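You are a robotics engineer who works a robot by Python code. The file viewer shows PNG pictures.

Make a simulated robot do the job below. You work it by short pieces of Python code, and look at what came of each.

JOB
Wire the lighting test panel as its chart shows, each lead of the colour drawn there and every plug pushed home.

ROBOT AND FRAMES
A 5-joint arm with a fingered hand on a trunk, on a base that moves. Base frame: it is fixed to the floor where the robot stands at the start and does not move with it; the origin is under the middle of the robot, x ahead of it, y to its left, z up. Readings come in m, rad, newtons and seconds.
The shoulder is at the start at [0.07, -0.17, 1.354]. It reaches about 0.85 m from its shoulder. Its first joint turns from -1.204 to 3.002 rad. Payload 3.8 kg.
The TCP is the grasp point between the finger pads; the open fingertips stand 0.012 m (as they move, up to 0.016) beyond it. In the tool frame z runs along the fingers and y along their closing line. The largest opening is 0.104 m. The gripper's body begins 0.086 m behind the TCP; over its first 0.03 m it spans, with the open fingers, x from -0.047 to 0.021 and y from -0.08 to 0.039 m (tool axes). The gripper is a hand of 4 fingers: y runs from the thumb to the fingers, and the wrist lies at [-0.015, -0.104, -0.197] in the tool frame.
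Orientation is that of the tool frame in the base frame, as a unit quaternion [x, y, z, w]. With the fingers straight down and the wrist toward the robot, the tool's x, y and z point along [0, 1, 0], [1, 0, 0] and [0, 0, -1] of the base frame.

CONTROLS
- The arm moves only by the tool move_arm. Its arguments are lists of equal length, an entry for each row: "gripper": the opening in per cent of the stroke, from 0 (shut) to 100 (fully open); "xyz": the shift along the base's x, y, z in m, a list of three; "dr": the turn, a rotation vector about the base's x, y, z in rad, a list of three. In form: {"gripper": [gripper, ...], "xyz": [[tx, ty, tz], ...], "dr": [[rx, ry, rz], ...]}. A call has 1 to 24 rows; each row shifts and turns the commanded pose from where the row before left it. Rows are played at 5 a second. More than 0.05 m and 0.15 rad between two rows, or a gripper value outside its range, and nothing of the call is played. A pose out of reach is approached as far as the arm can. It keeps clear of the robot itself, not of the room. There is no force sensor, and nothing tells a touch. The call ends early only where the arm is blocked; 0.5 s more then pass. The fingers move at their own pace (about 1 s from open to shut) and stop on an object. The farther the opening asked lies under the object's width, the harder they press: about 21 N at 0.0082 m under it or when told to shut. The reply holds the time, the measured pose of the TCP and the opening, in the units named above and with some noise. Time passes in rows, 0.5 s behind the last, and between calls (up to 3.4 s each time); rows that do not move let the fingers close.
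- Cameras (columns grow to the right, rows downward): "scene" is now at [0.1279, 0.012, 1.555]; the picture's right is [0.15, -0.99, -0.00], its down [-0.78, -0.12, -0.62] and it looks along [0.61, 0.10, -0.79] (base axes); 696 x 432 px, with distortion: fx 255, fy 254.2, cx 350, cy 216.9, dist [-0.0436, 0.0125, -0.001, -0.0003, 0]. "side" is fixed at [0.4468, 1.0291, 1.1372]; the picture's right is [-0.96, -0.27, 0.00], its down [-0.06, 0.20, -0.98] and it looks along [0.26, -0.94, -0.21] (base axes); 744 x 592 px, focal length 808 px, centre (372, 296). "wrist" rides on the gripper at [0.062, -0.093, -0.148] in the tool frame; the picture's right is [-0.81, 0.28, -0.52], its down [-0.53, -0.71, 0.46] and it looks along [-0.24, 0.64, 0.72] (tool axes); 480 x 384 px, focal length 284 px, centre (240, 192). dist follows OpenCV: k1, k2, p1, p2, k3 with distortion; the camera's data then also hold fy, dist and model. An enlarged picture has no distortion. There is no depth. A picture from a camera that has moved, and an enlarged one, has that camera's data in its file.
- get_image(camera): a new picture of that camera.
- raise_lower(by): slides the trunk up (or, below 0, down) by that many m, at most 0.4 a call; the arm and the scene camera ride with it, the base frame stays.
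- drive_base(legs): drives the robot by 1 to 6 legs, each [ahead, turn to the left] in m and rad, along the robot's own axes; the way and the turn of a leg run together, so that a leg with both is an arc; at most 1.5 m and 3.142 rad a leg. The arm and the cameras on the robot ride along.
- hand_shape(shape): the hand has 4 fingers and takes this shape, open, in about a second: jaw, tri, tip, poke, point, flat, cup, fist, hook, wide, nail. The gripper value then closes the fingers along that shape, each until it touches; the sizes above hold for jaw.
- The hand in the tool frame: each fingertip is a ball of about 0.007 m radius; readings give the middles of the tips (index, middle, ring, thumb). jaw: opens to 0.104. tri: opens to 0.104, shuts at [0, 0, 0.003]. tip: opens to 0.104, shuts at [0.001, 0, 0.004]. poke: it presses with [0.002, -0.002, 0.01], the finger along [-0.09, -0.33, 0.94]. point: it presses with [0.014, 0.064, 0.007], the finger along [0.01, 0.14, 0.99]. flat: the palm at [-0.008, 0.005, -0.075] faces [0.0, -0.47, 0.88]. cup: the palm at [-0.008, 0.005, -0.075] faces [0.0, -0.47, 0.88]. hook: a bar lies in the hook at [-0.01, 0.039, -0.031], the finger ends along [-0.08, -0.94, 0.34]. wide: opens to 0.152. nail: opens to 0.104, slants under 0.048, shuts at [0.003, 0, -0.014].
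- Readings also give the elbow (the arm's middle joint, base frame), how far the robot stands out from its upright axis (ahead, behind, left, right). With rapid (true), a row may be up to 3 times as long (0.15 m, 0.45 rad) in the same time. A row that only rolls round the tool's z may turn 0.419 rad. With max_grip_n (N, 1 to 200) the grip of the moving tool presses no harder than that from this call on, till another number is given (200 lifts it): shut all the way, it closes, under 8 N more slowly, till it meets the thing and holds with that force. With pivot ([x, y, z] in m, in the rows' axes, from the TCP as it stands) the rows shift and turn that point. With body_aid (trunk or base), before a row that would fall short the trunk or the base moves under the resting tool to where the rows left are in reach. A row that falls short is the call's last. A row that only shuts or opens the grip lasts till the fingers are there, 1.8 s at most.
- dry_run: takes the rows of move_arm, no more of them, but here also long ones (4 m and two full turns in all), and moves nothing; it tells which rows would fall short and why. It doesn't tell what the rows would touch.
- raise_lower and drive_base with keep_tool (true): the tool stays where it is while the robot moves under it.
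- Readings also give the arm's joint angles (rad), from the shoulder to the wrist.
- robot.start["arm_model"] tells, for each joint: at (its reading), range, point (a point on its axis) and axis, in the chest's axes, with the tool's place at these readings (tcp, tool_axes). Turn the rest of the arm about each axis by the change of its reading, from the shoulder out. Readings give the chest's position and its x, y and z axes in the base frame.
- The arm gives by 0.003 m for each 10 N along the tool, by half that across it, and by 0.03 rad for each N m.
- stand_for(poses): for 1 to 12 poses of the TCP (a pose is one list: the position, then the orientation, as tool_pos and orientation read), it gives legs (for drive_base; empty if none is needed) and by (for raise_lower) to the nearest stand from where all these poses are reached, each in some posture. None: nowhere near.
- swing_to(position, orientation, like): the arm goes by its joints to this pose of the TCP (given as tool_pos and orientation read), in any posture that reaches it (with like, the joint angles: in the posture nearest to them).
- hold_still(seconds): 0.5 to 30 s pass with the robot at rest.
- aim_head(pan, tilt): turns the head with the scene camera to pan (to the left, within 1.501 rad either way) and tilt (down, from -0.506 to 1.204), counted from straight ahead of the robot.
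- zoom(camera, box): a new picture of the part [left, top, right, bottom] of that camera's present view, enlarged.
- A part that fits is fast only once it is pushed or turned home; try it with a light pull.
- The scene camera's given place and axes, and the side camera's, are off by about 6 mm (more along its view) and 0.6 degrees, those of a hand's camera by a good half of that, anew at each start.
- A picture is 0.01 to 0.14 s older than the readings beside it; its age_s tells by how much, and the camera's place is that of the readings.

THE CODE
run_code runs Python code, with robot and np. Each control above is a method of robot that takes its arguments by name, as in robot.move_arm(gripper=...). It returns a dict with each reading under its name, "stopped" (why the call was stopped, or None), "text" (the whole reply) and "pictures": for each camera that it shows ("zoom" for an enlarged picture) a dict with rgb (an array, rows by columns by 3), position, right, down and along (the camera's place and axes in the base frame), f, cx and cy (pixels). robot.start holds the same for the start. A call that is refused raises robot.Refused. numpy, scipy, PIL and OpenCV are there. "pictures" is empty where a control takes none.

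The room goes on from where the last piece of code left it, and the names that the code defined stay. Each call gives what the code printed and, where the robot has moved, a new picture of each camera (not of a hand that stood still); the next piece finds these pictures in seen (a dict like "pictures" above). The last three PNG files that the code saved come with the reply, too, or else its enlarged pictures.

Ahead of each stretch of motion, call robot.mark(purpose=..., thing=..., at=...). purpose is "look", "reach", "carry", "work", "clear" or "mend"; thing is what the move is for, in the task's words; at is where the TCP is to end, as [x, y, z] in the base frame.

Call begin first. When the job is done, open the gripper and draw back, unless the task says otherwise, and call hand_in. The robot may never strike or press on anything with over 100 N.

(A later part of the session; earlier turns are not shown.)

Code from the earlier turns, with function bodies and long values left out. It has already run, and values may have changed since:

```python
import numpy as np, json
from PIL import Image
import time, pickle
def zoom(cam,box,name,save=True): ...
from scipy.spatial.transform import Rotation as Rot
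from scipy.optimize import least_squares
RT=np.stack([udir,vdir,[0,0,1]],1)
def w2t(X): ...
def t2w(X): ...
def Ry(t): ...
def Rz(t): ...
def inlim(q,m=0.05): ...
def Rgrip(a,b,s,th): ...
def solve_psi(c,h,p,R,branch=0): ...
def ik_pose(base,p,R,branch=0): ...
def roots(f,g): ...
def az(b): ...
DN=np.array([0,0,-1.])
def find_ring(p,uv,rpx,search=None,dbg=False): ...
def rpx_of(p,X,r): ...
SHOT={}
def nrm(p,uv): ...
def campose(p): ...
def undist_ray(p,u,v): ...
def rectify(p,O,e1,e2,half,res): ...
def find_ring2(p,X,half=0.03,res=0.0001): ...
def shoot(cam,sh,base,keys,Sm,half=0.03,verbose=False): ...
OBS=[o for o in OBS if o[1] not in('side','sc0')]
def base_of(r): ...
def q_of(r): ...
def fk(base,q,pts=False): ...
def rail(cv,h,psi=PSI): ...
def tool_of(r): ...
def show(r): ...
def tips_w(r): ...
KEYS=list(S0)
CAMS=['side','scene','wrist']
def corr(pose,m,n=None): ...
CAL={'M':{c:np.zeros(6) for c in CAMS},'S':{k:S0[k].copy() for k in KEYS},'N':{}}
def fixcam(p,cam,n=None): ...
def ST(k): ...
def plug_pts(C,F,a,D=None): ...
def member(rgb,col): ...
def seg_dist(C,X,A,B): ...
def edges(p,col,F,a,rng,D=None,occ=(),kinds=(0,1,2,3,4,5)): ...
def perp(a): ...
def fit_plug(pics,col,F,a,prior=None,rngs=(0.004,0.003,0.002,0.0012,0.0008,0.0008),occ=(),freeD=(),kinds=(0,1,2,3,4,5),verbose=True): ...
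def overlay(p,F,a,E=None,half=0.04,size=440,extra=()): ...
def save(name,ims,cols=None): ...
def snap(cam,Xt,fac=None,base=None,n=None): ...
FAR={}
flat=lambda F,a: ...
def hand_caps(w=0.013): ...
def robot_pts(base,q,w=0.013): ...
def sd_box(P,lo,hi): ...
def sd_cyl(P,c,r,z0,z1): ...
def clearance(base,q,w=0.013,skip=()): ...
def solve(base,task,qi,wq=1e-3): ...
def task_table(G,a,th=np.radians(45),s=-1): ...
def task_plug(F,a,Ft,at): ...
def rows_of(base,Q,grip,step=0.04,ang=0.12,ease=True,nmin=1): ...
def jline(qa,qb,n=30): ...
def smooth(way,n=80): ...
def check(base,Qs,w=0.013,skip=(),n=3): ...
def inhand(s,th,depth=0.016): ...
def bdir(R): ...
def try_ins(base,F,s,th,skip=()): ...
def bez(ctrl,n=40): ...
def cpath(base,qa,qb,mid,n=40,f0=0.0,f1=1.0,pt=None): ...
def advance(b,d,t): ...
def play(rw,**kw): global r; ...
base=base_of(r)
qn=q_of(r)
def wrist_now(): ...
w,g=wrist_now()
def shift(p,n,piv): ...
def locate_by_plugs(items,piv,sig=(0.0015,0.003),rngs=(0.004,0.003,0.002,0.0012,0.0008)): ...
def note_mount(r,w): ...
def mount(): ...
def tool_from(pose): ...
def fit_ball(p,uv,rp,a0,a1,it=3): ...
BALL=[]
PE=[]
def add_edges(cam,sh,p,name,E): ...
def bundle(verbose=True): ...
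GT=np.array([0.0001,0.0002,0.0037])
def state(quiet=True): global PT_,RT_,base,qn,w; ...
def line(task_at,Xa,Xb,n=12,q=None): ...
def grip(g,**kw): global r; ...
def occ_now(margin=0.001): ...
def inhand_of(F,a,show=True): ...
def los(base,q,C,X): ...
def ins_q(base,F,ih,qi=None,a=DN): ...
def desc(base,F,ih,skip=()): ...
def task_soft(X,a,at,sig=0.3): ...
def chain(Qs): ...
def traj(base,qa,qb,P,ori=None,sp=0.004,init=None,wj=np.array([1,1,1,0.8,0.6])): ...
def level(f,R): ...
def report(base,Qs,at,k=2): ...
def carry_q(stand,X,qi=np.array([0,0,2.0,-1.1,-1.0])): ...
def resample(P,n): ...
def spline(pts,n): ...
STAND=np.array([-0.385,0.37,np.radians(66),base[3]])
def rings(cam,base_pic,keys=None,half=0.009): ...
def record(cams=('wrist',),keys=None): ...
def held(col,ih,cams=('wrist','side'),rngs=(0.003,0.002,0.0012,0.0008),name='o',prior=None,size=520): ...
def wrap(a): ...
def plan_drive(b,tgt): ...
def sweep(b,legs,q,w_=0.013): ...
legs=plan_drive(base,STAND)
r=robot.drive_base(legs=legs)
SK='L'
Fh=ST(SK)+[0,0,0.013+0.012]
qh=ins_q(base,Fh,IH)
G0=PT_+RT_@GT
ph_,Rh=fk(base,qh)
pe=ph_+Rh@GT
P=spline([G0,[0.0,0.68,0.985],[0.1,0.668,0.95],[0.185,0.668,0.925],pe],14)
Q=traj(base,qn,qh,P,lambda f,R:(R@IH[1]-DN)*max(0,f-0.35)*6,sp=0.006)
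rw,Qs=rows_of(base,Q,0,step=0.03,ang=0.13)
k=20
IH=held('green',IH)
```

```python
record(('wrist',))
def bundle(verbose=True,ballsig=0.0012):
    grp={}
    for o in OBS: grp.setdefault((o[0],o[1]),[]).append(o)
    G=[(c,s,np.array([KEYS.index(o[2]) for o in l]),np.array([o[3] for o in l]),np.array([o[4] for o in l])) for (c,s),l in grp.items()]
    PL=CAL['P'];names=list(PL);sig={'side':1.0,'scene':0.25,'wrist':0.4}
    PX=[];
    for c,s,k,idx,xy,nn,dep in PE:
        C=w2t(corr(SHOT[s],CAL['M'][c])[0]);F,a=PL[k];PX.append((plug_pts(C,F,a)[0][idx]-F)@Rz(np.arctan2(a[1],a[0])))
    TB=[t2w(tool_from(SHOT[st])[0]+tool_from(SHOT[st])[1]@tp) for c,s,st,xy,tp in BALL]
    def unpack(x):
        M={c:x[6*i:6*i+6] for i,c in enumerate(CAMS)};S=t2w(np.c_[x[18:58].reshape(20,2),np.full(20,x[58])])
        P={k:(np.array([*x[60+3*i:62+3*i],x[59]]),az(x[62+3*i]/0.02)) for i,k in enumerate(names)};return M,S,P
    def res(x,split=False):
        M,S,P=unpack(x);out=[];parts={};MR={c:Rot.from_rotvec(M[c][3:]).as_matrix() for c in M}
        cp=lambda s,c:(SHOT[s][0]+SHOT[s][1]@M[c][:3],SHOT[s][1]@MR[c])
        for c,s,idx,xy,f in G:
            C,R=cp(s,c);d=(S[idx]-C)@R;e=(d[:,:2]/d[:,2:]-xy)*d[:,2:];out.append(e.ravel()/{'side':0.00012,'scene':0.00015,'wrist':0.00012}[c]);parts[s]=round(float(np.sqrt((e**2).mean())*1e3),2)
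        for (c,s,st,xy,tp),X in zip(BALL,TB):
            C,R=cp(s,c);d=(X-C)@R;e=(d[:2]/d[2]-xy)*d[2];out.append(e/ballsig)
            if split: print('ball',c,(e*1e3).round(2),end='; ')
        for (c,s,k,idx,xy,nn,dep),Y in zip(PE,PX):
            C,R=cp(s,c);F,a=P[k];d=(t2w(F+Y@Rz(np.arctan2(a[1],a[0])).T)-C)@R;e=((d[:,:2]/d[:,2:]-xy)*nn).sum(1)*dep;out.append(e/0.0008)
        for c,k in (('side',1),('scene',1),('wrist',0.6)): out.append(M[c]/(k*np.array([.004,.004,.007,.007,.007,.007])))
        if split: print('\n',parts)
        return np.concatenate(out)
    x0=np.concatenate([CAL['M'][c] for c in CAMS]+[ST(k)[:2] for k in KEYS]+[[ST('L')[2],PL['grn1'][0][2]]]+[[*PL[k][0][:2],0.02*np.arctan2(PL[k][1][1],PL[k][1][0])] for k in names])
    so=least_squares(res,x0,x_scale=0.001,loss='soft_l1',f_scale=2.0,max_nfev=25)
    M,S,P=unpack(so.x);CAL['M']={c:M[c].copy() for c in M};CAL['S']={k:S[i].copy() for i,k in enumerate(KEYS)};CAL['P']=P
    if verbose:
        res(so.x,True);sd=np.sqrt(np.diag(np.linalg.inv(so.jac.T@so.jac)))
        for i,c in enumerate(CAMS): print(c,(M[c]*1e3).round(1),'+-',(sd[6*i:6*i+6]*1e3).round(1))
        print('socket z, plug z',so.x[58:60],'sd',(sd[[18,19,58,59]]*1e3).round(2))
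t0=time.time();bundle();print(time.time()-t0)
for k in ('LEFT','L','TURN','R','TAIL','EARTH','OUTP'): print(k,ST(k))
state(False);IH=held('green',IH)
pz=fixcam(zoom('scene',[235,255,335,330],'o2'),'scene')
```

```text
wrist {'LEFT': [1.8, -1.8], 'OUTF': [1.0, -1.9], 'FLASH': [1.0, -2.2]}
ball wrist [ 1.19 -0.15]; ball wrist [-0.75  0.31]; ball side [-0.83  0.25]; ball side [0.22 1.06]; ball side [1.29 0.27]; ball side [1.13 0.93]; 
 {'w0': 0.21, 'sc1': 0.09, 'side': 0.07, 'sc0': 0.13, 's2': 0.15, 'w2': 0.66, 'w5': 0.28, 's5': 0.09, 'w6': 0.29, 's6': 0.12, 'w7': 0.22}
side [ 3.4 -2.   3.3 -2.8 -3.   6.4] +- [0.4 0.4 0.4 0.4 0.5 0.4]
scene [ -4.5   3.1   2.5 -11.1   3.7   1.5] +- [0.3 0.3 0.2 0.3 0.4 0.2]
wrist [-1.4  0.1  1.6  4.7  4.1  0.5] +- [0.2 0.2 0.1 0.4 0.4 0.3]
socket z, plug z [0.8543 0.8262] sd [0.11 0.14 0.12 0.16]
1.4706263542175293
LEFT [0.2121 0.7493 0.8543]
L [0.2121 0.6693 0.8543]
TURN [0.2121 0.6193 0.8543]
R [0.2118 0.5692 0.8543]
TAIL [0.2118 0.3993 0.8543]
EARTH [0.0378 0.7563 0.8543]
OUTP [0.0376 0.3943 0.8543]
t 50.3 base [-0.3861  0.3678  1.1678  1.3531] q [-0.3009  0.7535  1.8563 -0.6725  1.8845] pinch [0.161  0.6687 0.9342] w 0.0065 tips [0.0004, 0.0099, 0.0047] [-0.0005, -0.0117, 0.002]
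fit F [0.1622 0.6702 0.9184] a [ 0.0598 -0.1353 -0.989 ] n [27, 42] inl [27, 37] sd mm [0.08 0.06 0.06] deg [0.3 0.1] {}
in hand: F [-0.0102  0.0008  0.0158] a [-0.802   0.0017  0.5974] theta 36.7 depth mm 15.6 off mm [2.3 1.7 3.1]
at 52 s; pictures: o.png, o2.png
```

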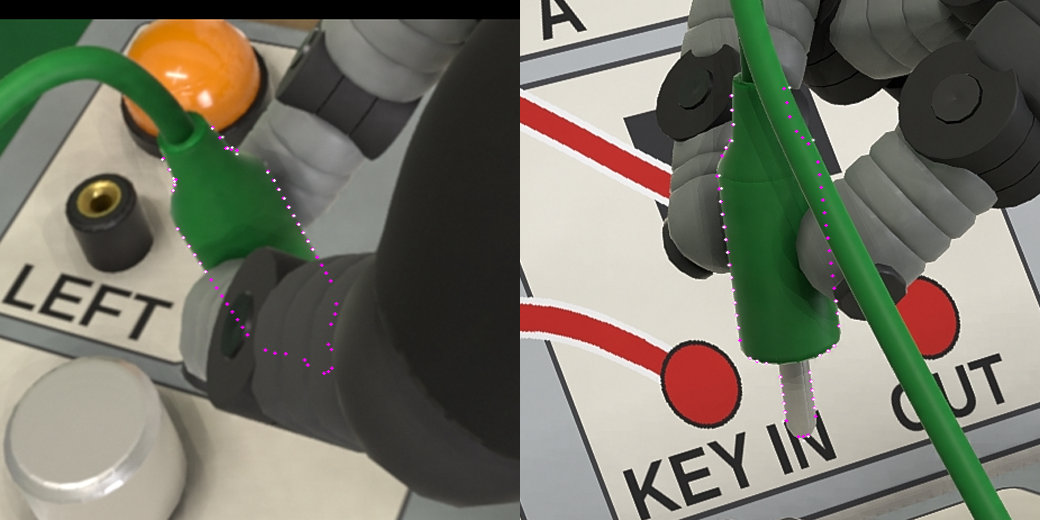

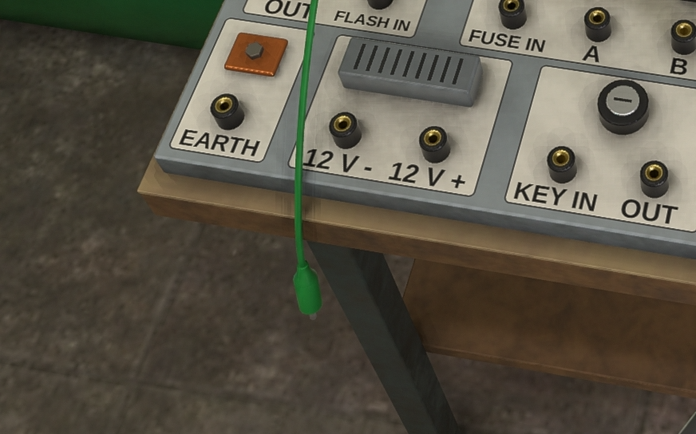

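```python
ZS=ST('L')[2]
for k in FAR: FAR[k]=CAL['P'][k]
def plug_path(ih,Fs,a_end=DN,n=10,fa=1.0):
    """front face through the points Fs, the pin swinging to a_end over the first part fa of the way"""
    F0=PT_+RT_@ih[0];a0=RT_@ih[1];P=bez([F0,*Fs],n+1);Q=[qn]
    for i in range(1,n+1):
        f=min(1,i/n/fa);a=a0*(1-f)+a_end*f;a/=np.linalg.norm(a);Q.append(solve(base,task_plug(P[i],a,*ih),Q[-1]))
    return np.array(Q)
print(desc(base,ST(SK),IH,(SK,)),clearance(base,ins_q(base,ST(SK),IH),skip=(SK,))[:4])
Q=plug_path(IH,[ST(SK)+[-0.01,0,0.045],ST(SK)+[0,0,0.018]],fa=0.8)
rw,Qs=rows_of(base,Q,0,step=0.014,ang=0.06);print(len(Qs),check(base,Qs,skip=(SK,)))
play(rw);state(False)
def aim_report(ih,S):
    F=PT_+RT_@ih[0];a=RT_@ih[1];T=F+a*0.013;print('tip - socket mm',((T-S)*1e3).round(2),'tilt deg',np.degrees(a[:2]).round(1));return T
IH=held('green',IH);aim_report(IH,ST(SK));print(rings('wrist',w).keys(),[ (o[2]*1e3).round(2) for o in rings('wrist',w).values()])
pz=fixcam(zoom('scene',[235,255,335,330],'o2'),'scene')
```

```text
b94 q[-0.2  0.7  1.4 -0.3  1.9] (0.0029, 'turnsw', 'ring') see-5/18 [(0.0029, 'turnsw', 'ring'), (0.0099, 'TURN', 'ring'), (0.0209, 'panel', 'ring'), (0.0314, 'R', 'palm')]
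8 [(0.0209, 'turnsw', 'ring', 7), (0.0278, 'TURN', 'ring', 7), (0.0389, 'panel', 'ring', 7)]
t 53.3 base [-0.3866  0.3677  1.1677  1.3535] q [-0.217   0.7007  1.4985 -0.3044  1.9481] pinch [0.2126 0.6648 0.8887] w 0.0068 tips [0.0004, 0.0099, 0.0047] [-0.0007, -0.0123, 0.0024]
fit F [0.2134 0.6678 0.8724] a [ 0.0321 -0.0314 -0.999 ] n [20, 48] inl [20, 47] sd mm [0.09 0.06 0.09] deg [0.3 0.1] {}
in hand: F [-0.0112  0.0012  0.0157] a [-0.823   0.0286  0.5673] theta 34.6 depth mm 16.1 off mm [2.1 1.9 3. ]
tip - socket mm [ 1.69 -1.97  5.09] tilt deg [ 1.8 -1.8]
dict_keys(['OUTF']) [array([0.04, 0.09, 0.  ])]
at 56 s; pictures: scene, wrist, side, o.png, o2.png
```

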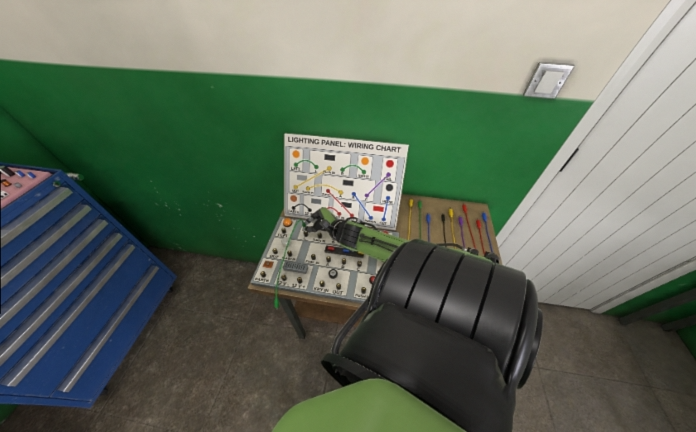

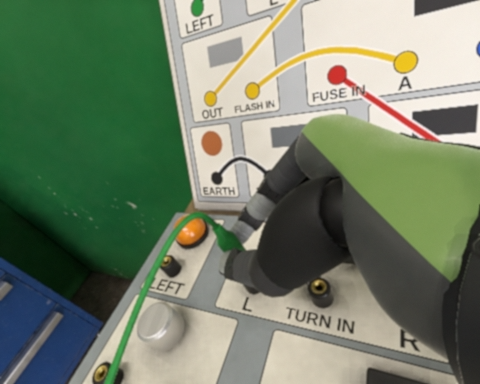

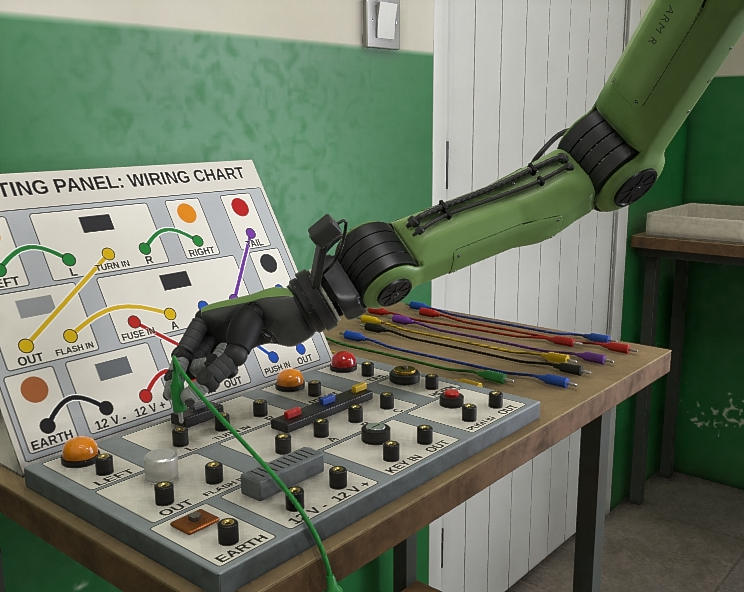

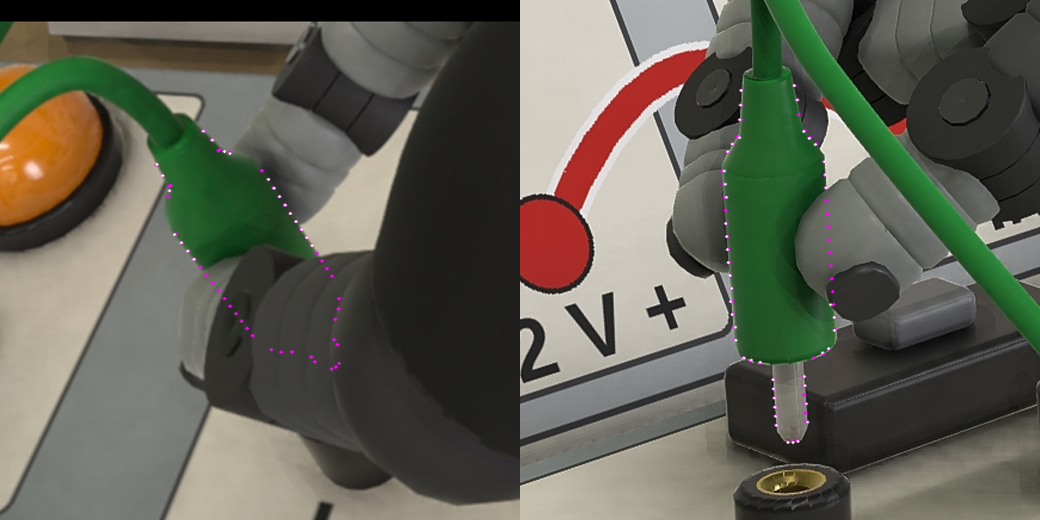

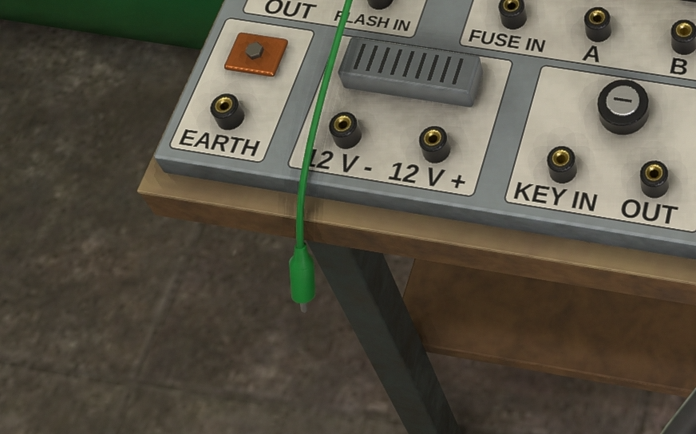

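```python
def goto_plug(ih,F,step=0.006,nmin=2,a_end=DN,g=0,**kw):
    Q=plug_path(ih,[F],a_end,n=6);rw,Qs=rows_of(base,Q,g,step=step,ang=0.05,nmin=nmin,ease=False);pp,Rp=fk(base,Qs[-1])
    play(rw,**kw);state();print('  t',r['time_s'],'hand off plan mm',((PT_+RT_@GT-pp-Rp@GT)*1e3).round(2),'mrad',(Rot.from_matrix(RT_@Rp.T).as_rotvec()*1e3).round(1),'tips',r['fingertips'][0],r['fingertips'][3])
S=ST(SK);state();IH=held('green',IH,rngs=(0.002,0.0012,0.0008));aim_report(IH,S)
goto_plug(IH,S+[0,0,0.013+0.0015]);IH=held('green',IH,rngs=(0.002,0.0012,0.0008),name='o1');T=aim_report(IH,S)
if np.linalg.norm((T-S)[:2])<0.0013:
    goto_plug(IH,S+[0,0,0.0075],step=0.003,nmin=3);IH=held('green',IH,rngs=(0.002,0.0012,0.0008),name='o2');T=aim_report(IH,S)
```

```text
fit F [0.2131 0.6659 0.8723] a [ 0.0268 -0.154  -0.9877] n [22, 46] inl [22, 44] sd mm [0.09 0.07 0.08] deg [0.3 0.1] {}
in hand: F [-0.0124  0.0008  0.0142] a [-0.8862  0.0139  0.4631] theta 27.6 depth mm 15.8 off mm [1.8 1.8 3.4]
tip - socket mm [ 1.35 -5.45  5.14] tilt deg [ 1.5 -8.8]
  t 62.1 hand off plan mm [-0.53  0.14 -1.63] mrad [0.6 0.7 6.1] tips [0.0004, 0.0099, 0.0047] [-0.0001, -0.0116, 0.0029]
fit F [0.211  0.6681 0.8683] a [-0.0017 -0.0367 -0.9993] n [24, 49] inl [23, 48] sd mm [0.09 0.07 0.11] deg [0.3 0.1] {}
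in hand: F [-0.012   0.      0.0126] a [-0.9027  0.0078  0.4303] theta 25.5 depth mm 14.8 off mm [1.1 0.7 2.4]
tip - socket mm [-1.15 -1.74  0.99] tilt deg [-0.1 -2.1]
at 63 s; pictures: scene, wrist, side, o.png, o1.png
```

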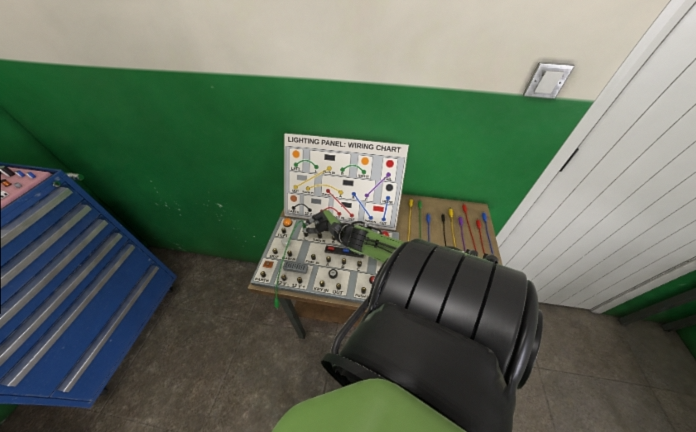

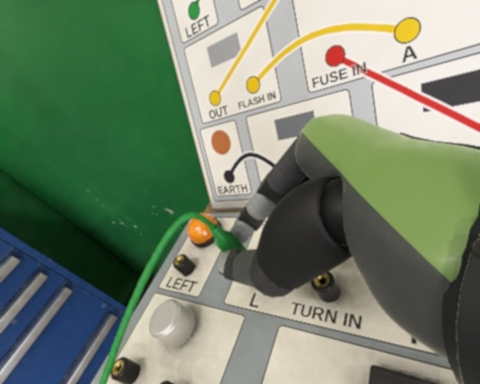

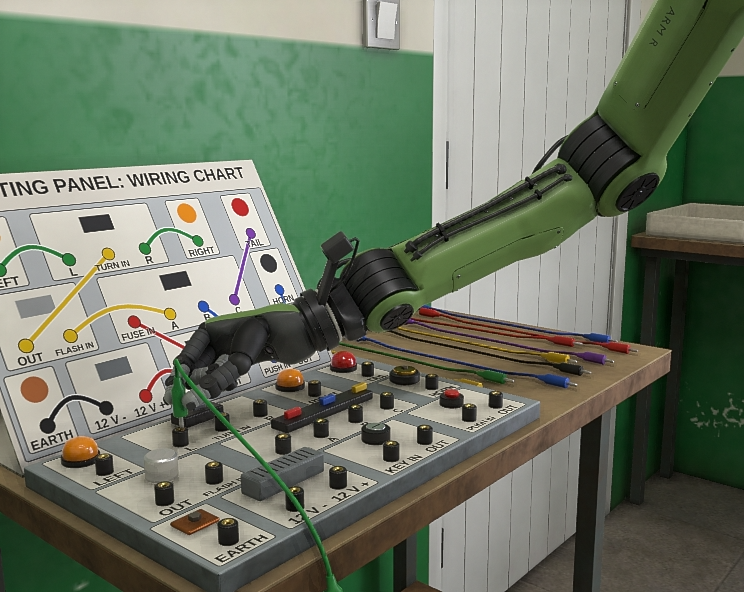

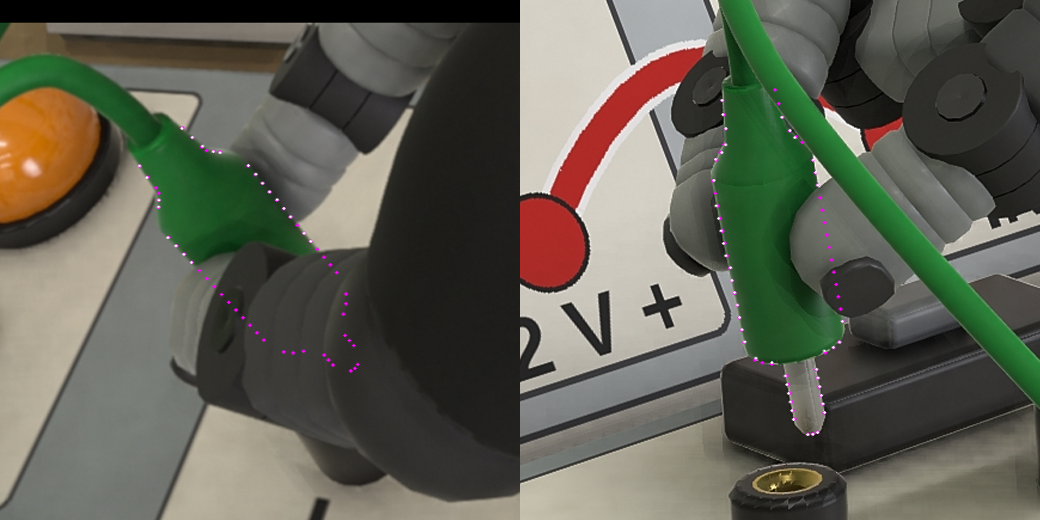

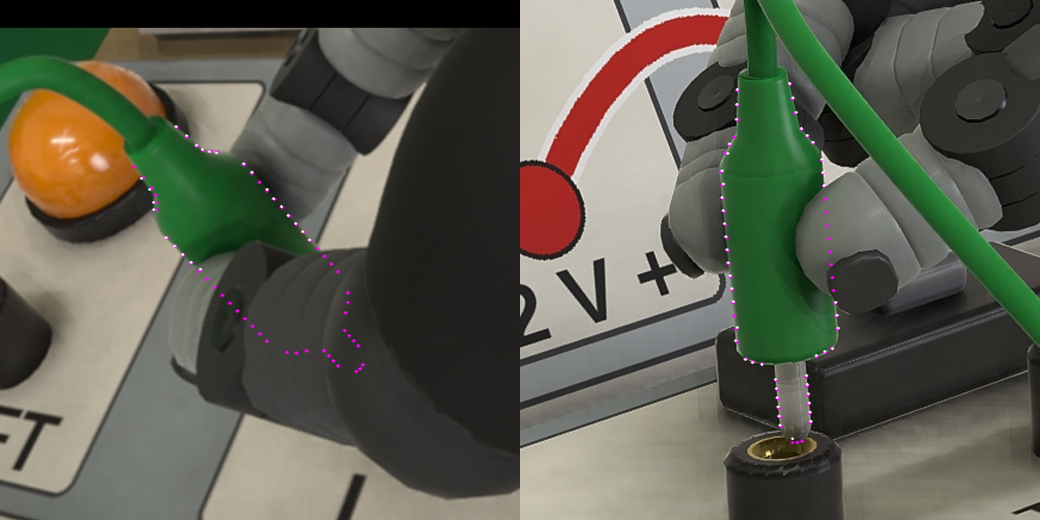

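```python
def theta(ih): return np.arctan2(ih[1][2],abs(ih[1][0]))
def turn_ih(ih,dth):
    tp=np.array(r['fingertips']);m=(tp[0]+tp[3])/2;Q=Ry(-np.sign(ih[1][0])*dth);return m+Q@(ih[0]-m),Q@ih[1]
def tip_moves(ih,steps,g=0,**kw):
    """steps: (tip point, pin direction, change of lean) for each row"""
    Q=[qn]
    for T,a,dth in steps:
        i2=turn_ih(ih,dth);a=np.array(a)/np.linalg.norm(a);Q.append(solve(base,task_plug(T-a*0.013,a,*i2),Q[-1]))
    PR=[fk(base,q) for q in Q];n=len(steps)
    rw=dict(gripper=[g]*n,xyz=[(RT@(PR[i+1][0]-PR[i][0])).tolist() for i in range(n)],dr=[(RT@Rot.from_matrix(PR[i+1][1]@PR[i][1].T).as_rotvec()).tolist() for i in range(n)])
    print('  clear',check(base,Q[1:],skip=(SK,),n=2));play(rw,**kw);state();pp,Rp=PR[-1]
    print('  t',r['time_s'],'off plan mm',((PT_+RT_@GT-pp-Rp@GT)*1e3).round(2),'mrad',(Rot.from_matrix(RT_@Rp.T).as_rotvec()*1e3).round(1),'tips',r['fingertips'][0],r['fingertips'][3])
    return turn_ih(ih,steps[-1][2])
Zu=np.array([0,0,1.])
state();IH=held('green',turn_ih(IH,-0.08));T=aim_report(IH,S);a0=RT_@IH[1]
lead=np.array([0,0.0006,0]);h0=max(T[2]-S[2],0.0008)
IH=tip_moves(IH,[(S+lead+Zu*h0,a0,0),(S+lead+Zu*h0,a0,0),(S+lead*0.7-Zu*0.001,a0,0),(S+lead*0.5-Zu*0.003,a0,0)])
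IH=held('green',IH,name='o1');T=aim_report(IH,S);a0=RT_@IH[1]
if np.linalg.norm((T-S)[:2])<0.0014 and T[2]-S[2]<-0.0012:
    dth=np.radians(38)-theta(IH);z0=T[2]-S[2];st=[]
    for f in np.linspace(0,1,7)[1:]:
        g_=min(1,f*1.6);st.append((S+Zu*(z0*(1-f)-0.007*f),a0*(1-g_)+DN*g_,dth*f))
    IH=tip_moves(IH,st);IH=held('green',IH,name='o2');T=aim_report(IH,S)
```

```text
fit F [0.2112 0.6675 0.8683] a [ 0.003  -0.083  -0.9965] n [23, 50] inl [23, 48] sd mm [0.08 0.07 0.07] deg [0.3 0.1] {}
in hand: F [-0.0126 -0.0001  0.0119] a [-0.9214  0.0058  0.3885] theta 22.9 depth mm 14.9 off mm [1.  0.7 2.3]
tip - socket mm [-0.92 -2.95  1.04] tilt deg [ 0.2 -4.8]
  clear [(0.0041, 'turnsw', 'ring', 3), (0.0122, 'TURN', 'ring', 3)]
  t 68.9 off plan mm [0.87 0.63 1.25] mrad [ 1.1 -2.9 -1.5] tips [0.0004, 0.0099, 0.0047] [0.0011, -0.012, 0.0033]
fit F [0.2127 0.6704 0.8642] a [-0.0111 -0.126  -0.992 ] n [16, 47] inl [14, 45] sd mm [0.11 0.08 0.07] deg [0.4 0.1] {}
in hand: F [-0.0142 -0.0005  0.0118] a [-0.9367 -0.0166  0.3497] theta 20.5 depth mm 16.7 off mm [0.7 0.8 1.9]
tip - socket mm [ 0.39 -0.57 -3.04] tilt deg [-0.6 -7.2]
  clear [(0.0059, 'turnsw', 'ring', 0), (0.0137, 'TURN', 'ring', 0)]
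  t 70.7 off plan mm [0.29 0.14 2.49] mrad [ 2.1  0.7 -2.3] tips [0.0013, 0.01, 0.0045] [0.0009, -0.0113, 0.0016]
fit F [0.2133 0.6691 0.8621] a [-0.0022 -0.0589 -0.9983] n [15, 46] inl [15, 41] sd mm [0.13 0.09 0.07] deg [0.4 0.2] {}
in hand: F [-0.0121  0.0003  0.016 ] a [-0.8237 -0.0231  0.5666] theta 34.5 depth mm 18.2 off mm [1.8 1.3 2.7]
tip - socket mm [ 1.11 -0.97 -5.24] tilt deg [-0.1 -3.4]
at 71 s; pictures: scene, wrist, side, o.png, o1.png, o2.png
```

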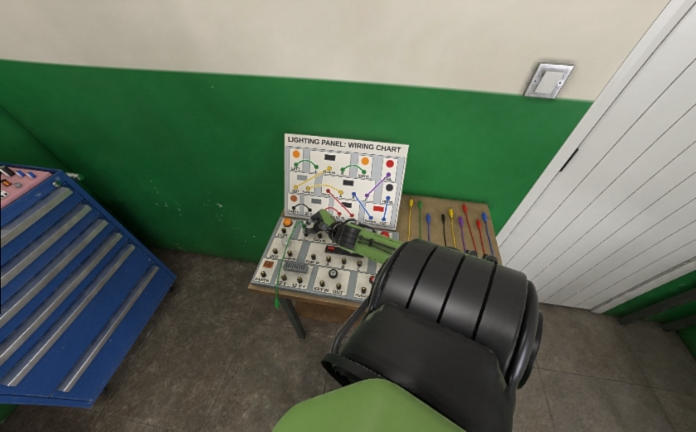

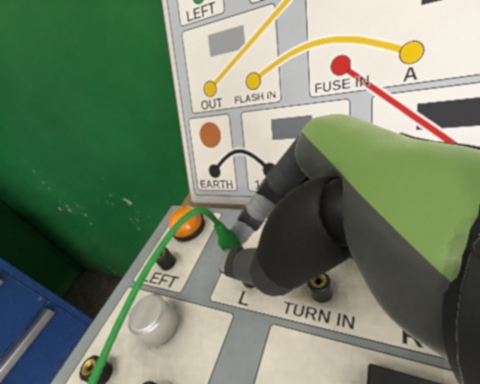

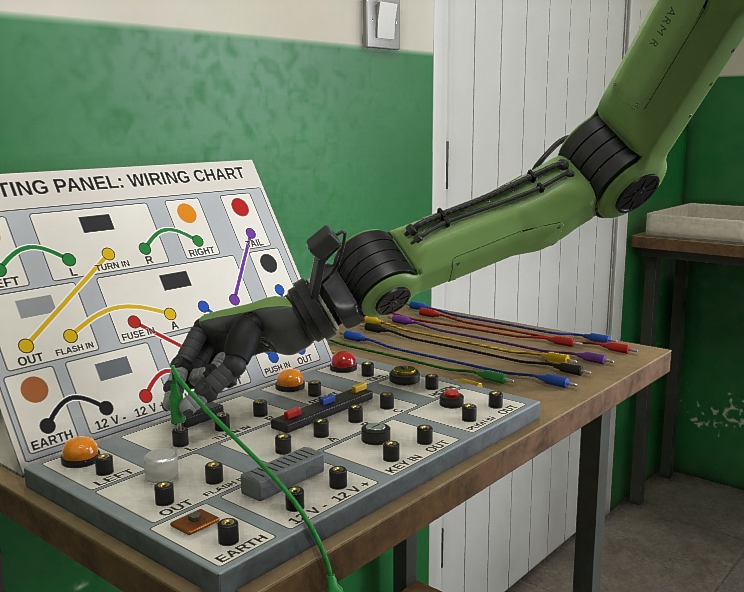

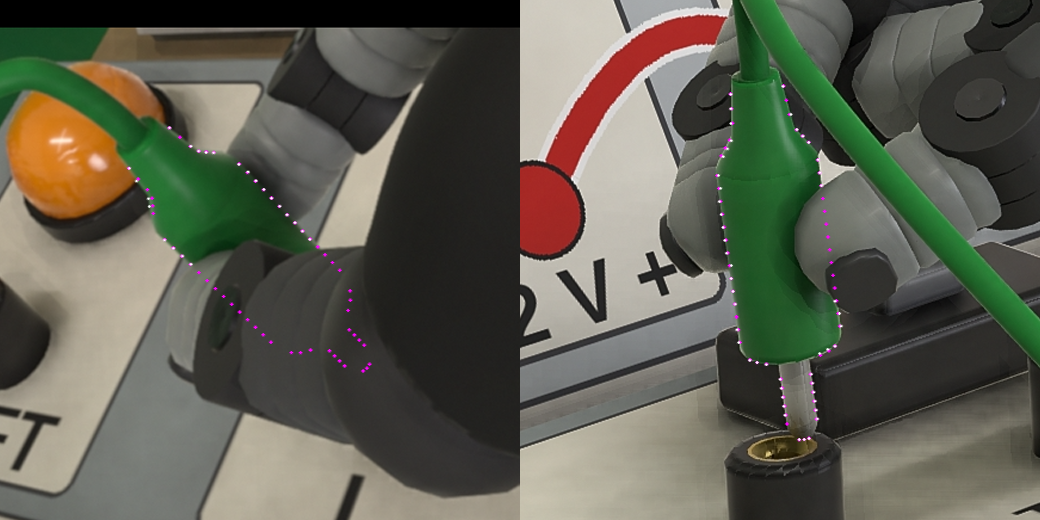

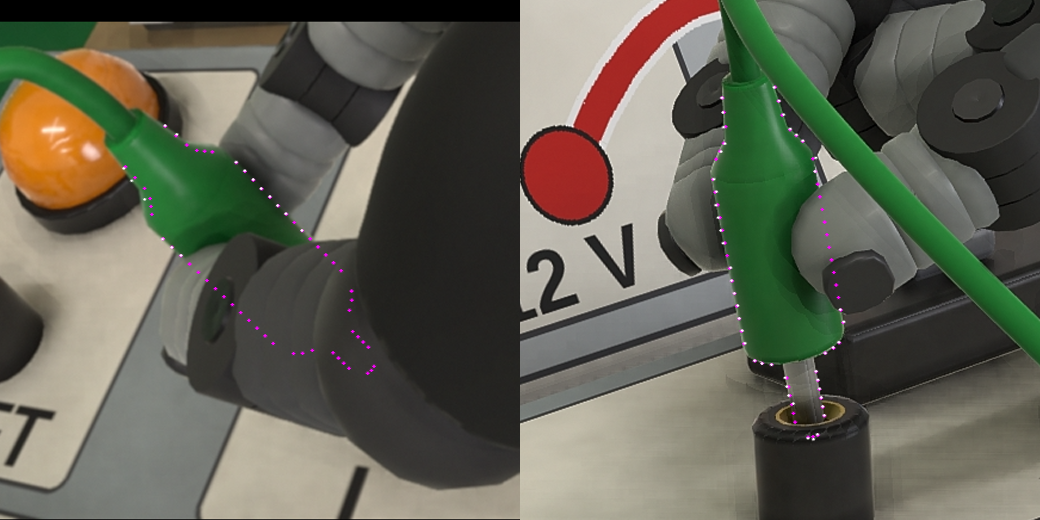

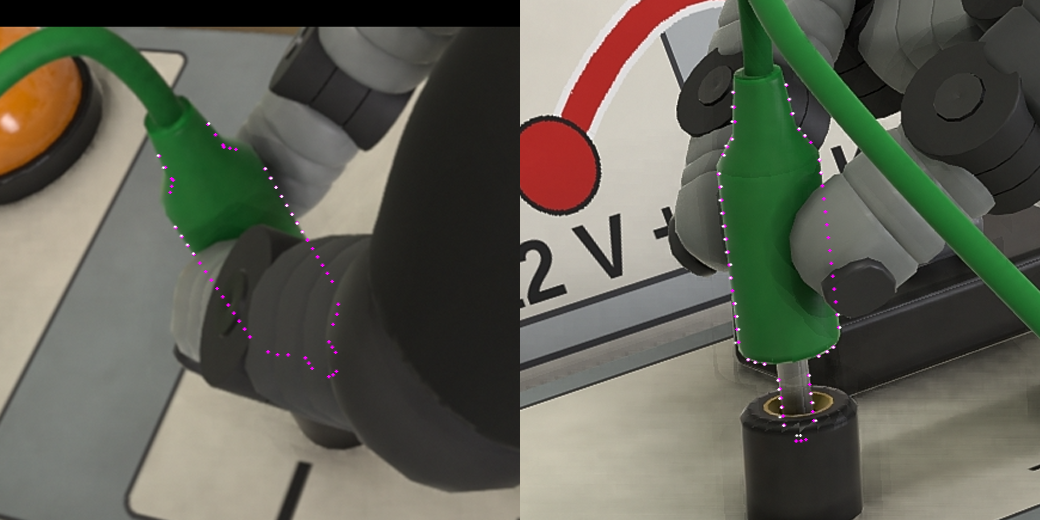

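```python
P_old=PT_.copy();state();print('settled by',(PT_-P_old)*1e3)
axis_prior=lambda S:(lambda F,a:((F+a*0.008-S)[:2])/0.00015)
IH=held('green',IH,prior=axis_prior(S));T=aim_report(IH,S);a0=RT_@IH[1]
dth=np.radians(45)-theta(IH);z0=T[2]-S[2];st=[]
for f in np.linspace(0,1,7)[1:]:
    g_=min(1,f*2.5);st.append((S+Zu*(z0*(1-f)-0.0145*f),a0*(1-g_)+DN*g_,dth*min(1,f*1.5)))
IH=tip_moves(IH,st);IH=held('green',IH,name='o1',prior=axis_prior(S));T=aim_report(IH,S)
p=snap('side',S+Zu*0.01);Image.fromarray(p['rgb']).save('o2.png')
```

```text
settled by [0. 0. 0.]
fit F [0.213  0.6692 0.8621] a [-0.0142 -0.0541 -0.9984] n [15, 47] inl [15, 44] sd mm [0.14 0.1  0.07] deg [0.4 0.2] {}
in hand: F [-0.012   0.      0.0161] a [-0.8201 -0.0347  0.5711] theta 34.9 depth mm 18.2 off mm [1.8 1.3 2.7]
tip - socket mm [ 0.69 -0.81 -5.21] tilt deg [-0.8 -3.1]
  clear [(0.0115, 'turnsw', 'ring', 5), (0.017, 'TURN', 'ring', 5)]
  t 72.2 off plan mm [-0.62  1.38  3.84] mrad [ 7.   3.1 -1.2] tips [0.0007, 0.0111, 0.0045] [0.0015, -0.0099, 0.0014]
fit F [0.2121 0.6696 0.8587] a [-0.0049 -0.0673 -0.9977] n [21, 40] inl [21, 35] sd mm [0.08 0.07 0.08] deg [0.3 0.2] {}
in hand: F [-0.009   0.0007  0.0159] a [-0.757  -0.0407  0.6522] theta 40.7 depth mm 16.1 off mm [2.1 0.8 2.5]
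tip - socket mm [-0.05 -0.61 -8.64] tilt deg [-0.3 -3.9]
at 72 s; pictures: scene, wrist, side, o.png, o1.png, o2.png
```

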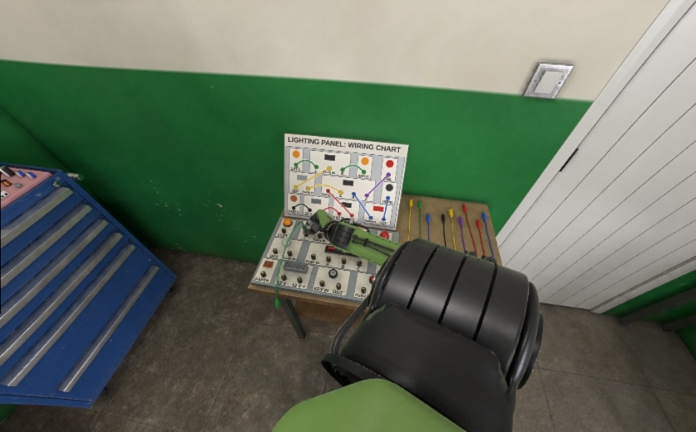

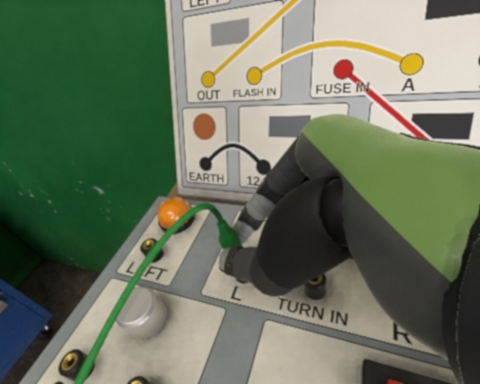

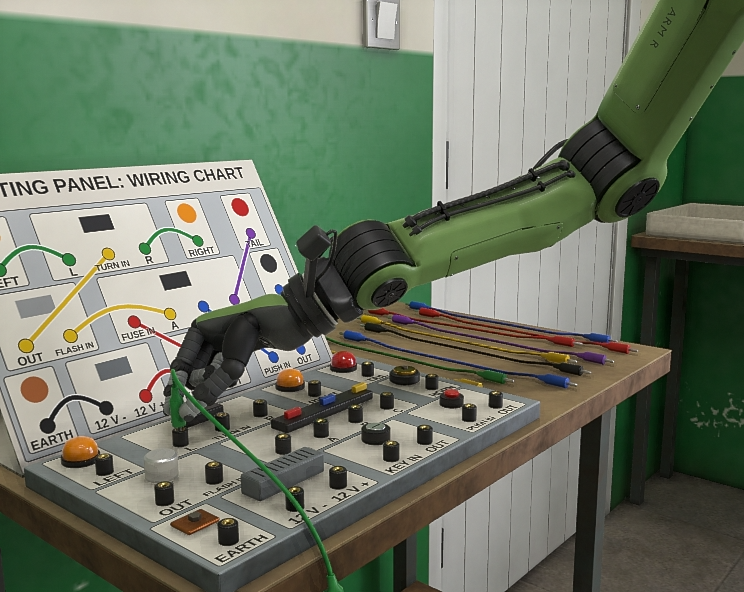

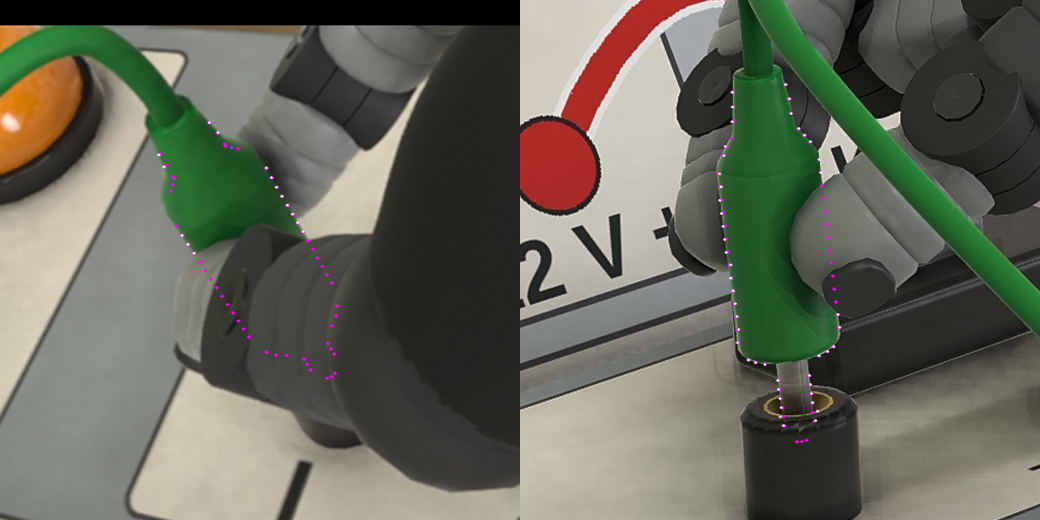

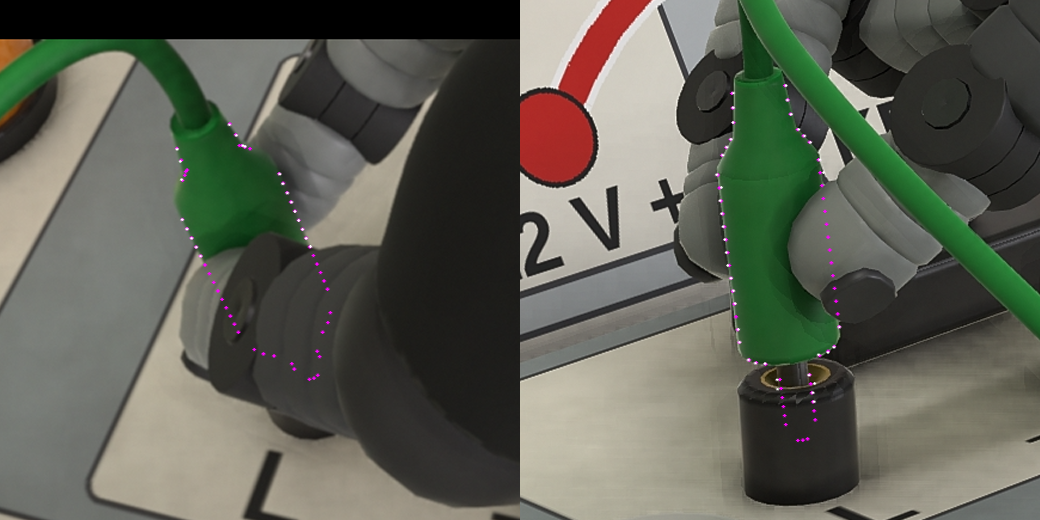

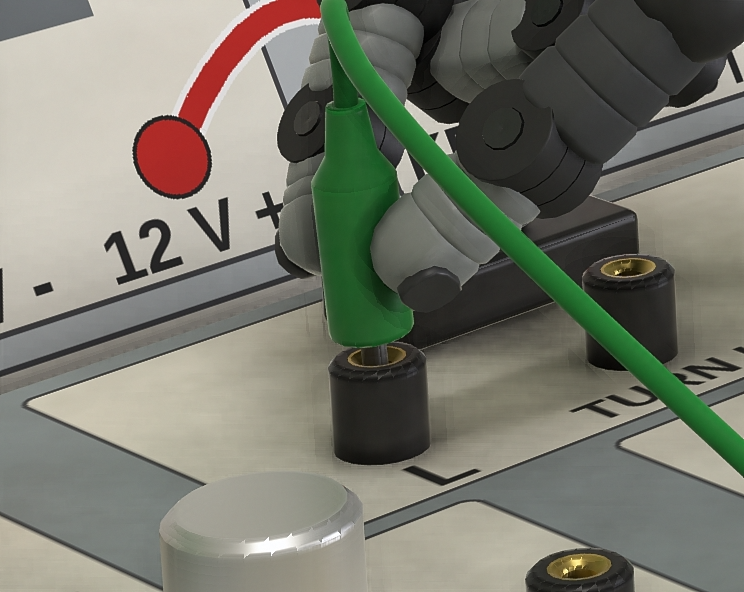

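```python
def commanded(n=8):
    out=[]
    for i in range(n):
        d=np.full(3,(i-(n-1)/2)/n*0.001)
        o=robot.dry_run(gripper=[0],xyz=[d.tolist()],dr=[[0,0,0]]);out.append(np.array(o['fingertips at the last pose, as now bent (base frame)'])-d)
    return w2t(np.mean(out,0)),o['text'].split('\n')[0]
state(False);c,tx=commanded();act=PT_+np.array(r['fingertips'])@RT_.T;print(tx,'\ncommanded - actual mm\n',((c-act)*1e3).round(1));print(r['text'])
print('tool reading - camera-derived',(tool_of(r)[0]-PT_)*1e3)
p=snap('side',S+Zu*0.02,fac=3);Image.fromarray(p['rgb']).save('o2.png')
```

```text
t 72.2 base [-0.3858  0.3679  1.1686  1.355 ] q [-0.1754  0.6535  1.5181 -0.4692  1.8013] pinch [0.2113 0.6672 0.8737] w 0.0052 tips [0.0007, 0.0111, 0.0045] [0.0015, -0.0099, 0.0014]
every row is in reach 
commanded - actual mm
 [[-0.4 -2.2 -6.5]
 [ 0.1 -2.2 -5.7]
 [ 0.4 -2.3 -6. ]
 [-0.4 -2.6 -7.1]]
time_s: 72.2
tool_pos: [0.8088, 0.3819, 0.8771]
orientation: [0.759, 0.524, 0.327, -0.205]
width: 0.0052
shape: tip
fingertips: [[0.0007, 0.0111, 0.0045], [-0.0092, -0.0025, -0.059], [-0.0248, -0.0048, -0.0652], [0.0015, -0.0099, 0.0014]]
joint angles: [-0.175, 0.654, 0.0, 1.518, 0.0, -0.469, 1.801]
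elbow: [0.4322, 0.1191, 1.085]
joints allow a turn about the tool's z of: [0.0, 0.0]
trunk travel left (down, up): [-0.806, 0.134]
robot x, y, heading: [0.1409, 0.3676, 0.735]
stands out: [0.526, 0.272, 0.309, 0.505]
chest position: [0.1413, 0.3642, 1.3531]
chest axes: [[0.7423, 0.6701, 0.0006], [-0.6701, 0.7423, -0.0006], [-0.0008, 0.0001, 1.0]]
head pan, tilt: [-1.0, 0.85]
tool reading - camera-derived [0.7138 0.1913 0.9095]
at 72 s; pictures: scene, wrist, side, o2.png
```

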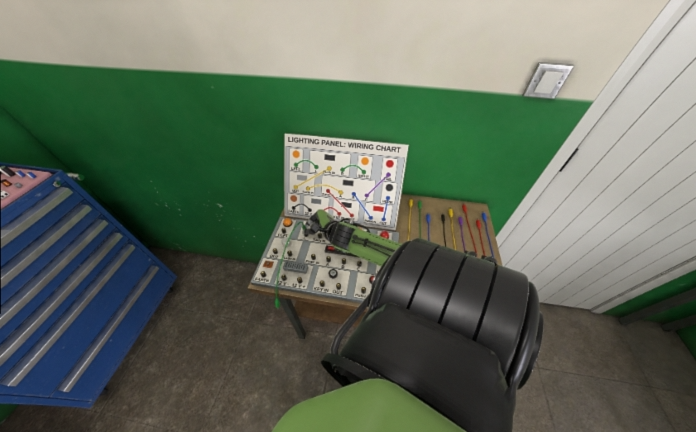

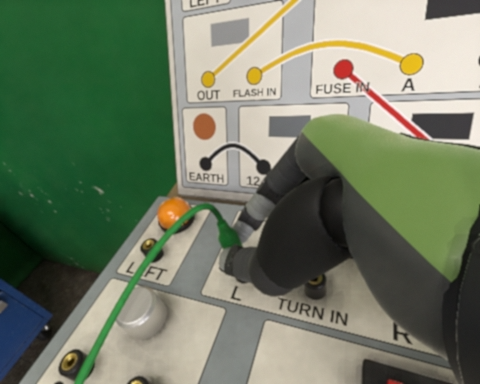

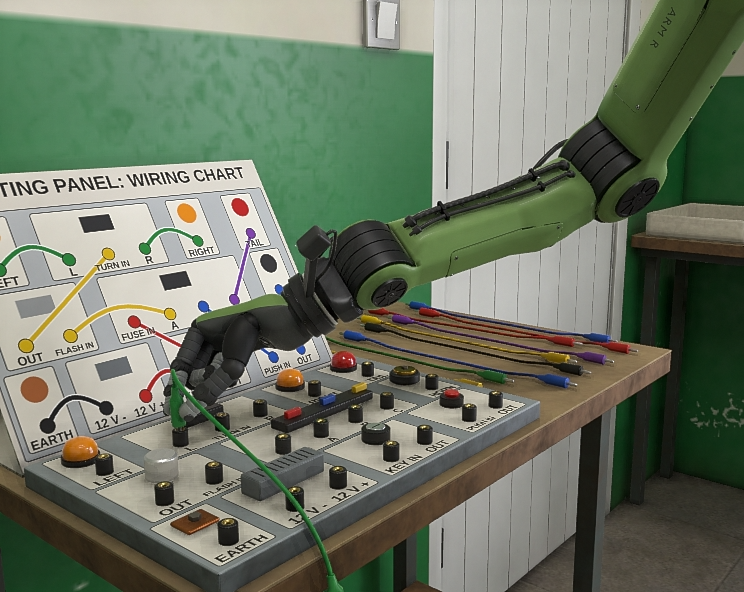

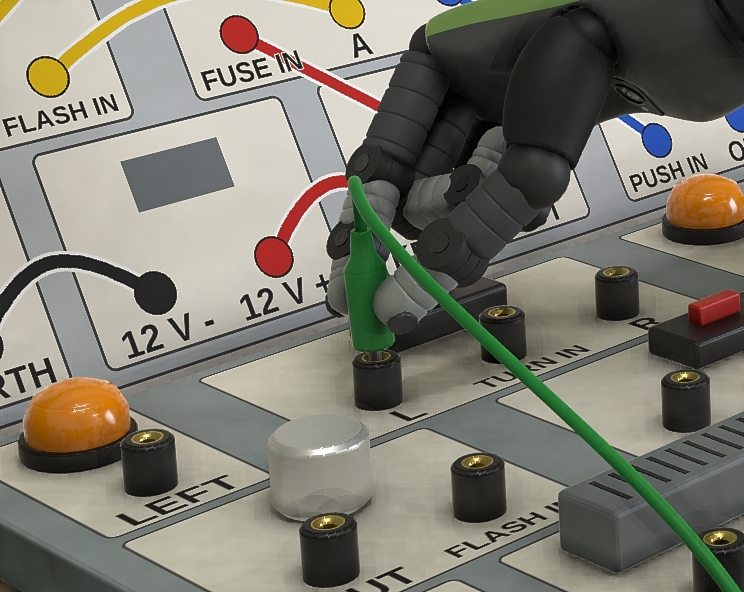

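```python
def nudge(ds,g=0,ih=None,**kw):
    """shift the pinch by each of ds in turn, keeping the pin's direction"""
    ih=ih or IH;T=PT_+RT_@(ih[0]+ih[1]*0.013);a=RT_@ih[1];return tip_moves(ih,[(T+d,a,0) for d in np.cumsum(np.array(ds,float),0)],g,**kw)
nudge([[0,-0.001,0],[0,-0.001,-0.001],[0,-0.0003,-0.002],[0,-0.0003,-0.002]])
IH=held('green',IH,name='o1',prior=axis_prior(S));T=aim_report(IH,S)
c,tx=commanded();act=PT_+np.array(r['fingertips'])@RT_.T;print('commanded - actual mm',((c-act)*1e3).round(1)[[0,3]])
p=snap('side',S+Zu*0.01);Image.fromarray(p['rgb']).save('o2.png')
```

```text
clear [(0.0098, 'turnsw', 'ring', 3), (0.0155, 'TURN', 'ring', 3)]
  t 73.3 off plan mm [ 0.61 -0.09  0.33] mrad [ 1.8 -5.3  2.5] tips [0.0007, 0.0111, 0.0045] [0.0015, -0.0099, 0.0014]
fit F [0.2131 0.6684 0.8539] a [-0.0116 -0.0104 -0.9999] n [20, 38] inl [20, 35] sd mm [0.14 0.1  0.07] deg [0.4 0.2] {}
in hand: F [-0.008   0.0011  0.0171] a [-0.7191 -0.0494  0.6932] theta 43.9 depth mm 16.3 off mm [2.6 1.3 2.8]
tip - socket mm [  0.82  -1.02 -13.4 ] tilt deg [-0.7 -0.6]
commanded - actual mm [[-1.  -2.1 -6.9]
 [-1.  -2.4 -7.4]]
at 73 s; pictures: scene, wrist, side, o1.png, o2.png
```

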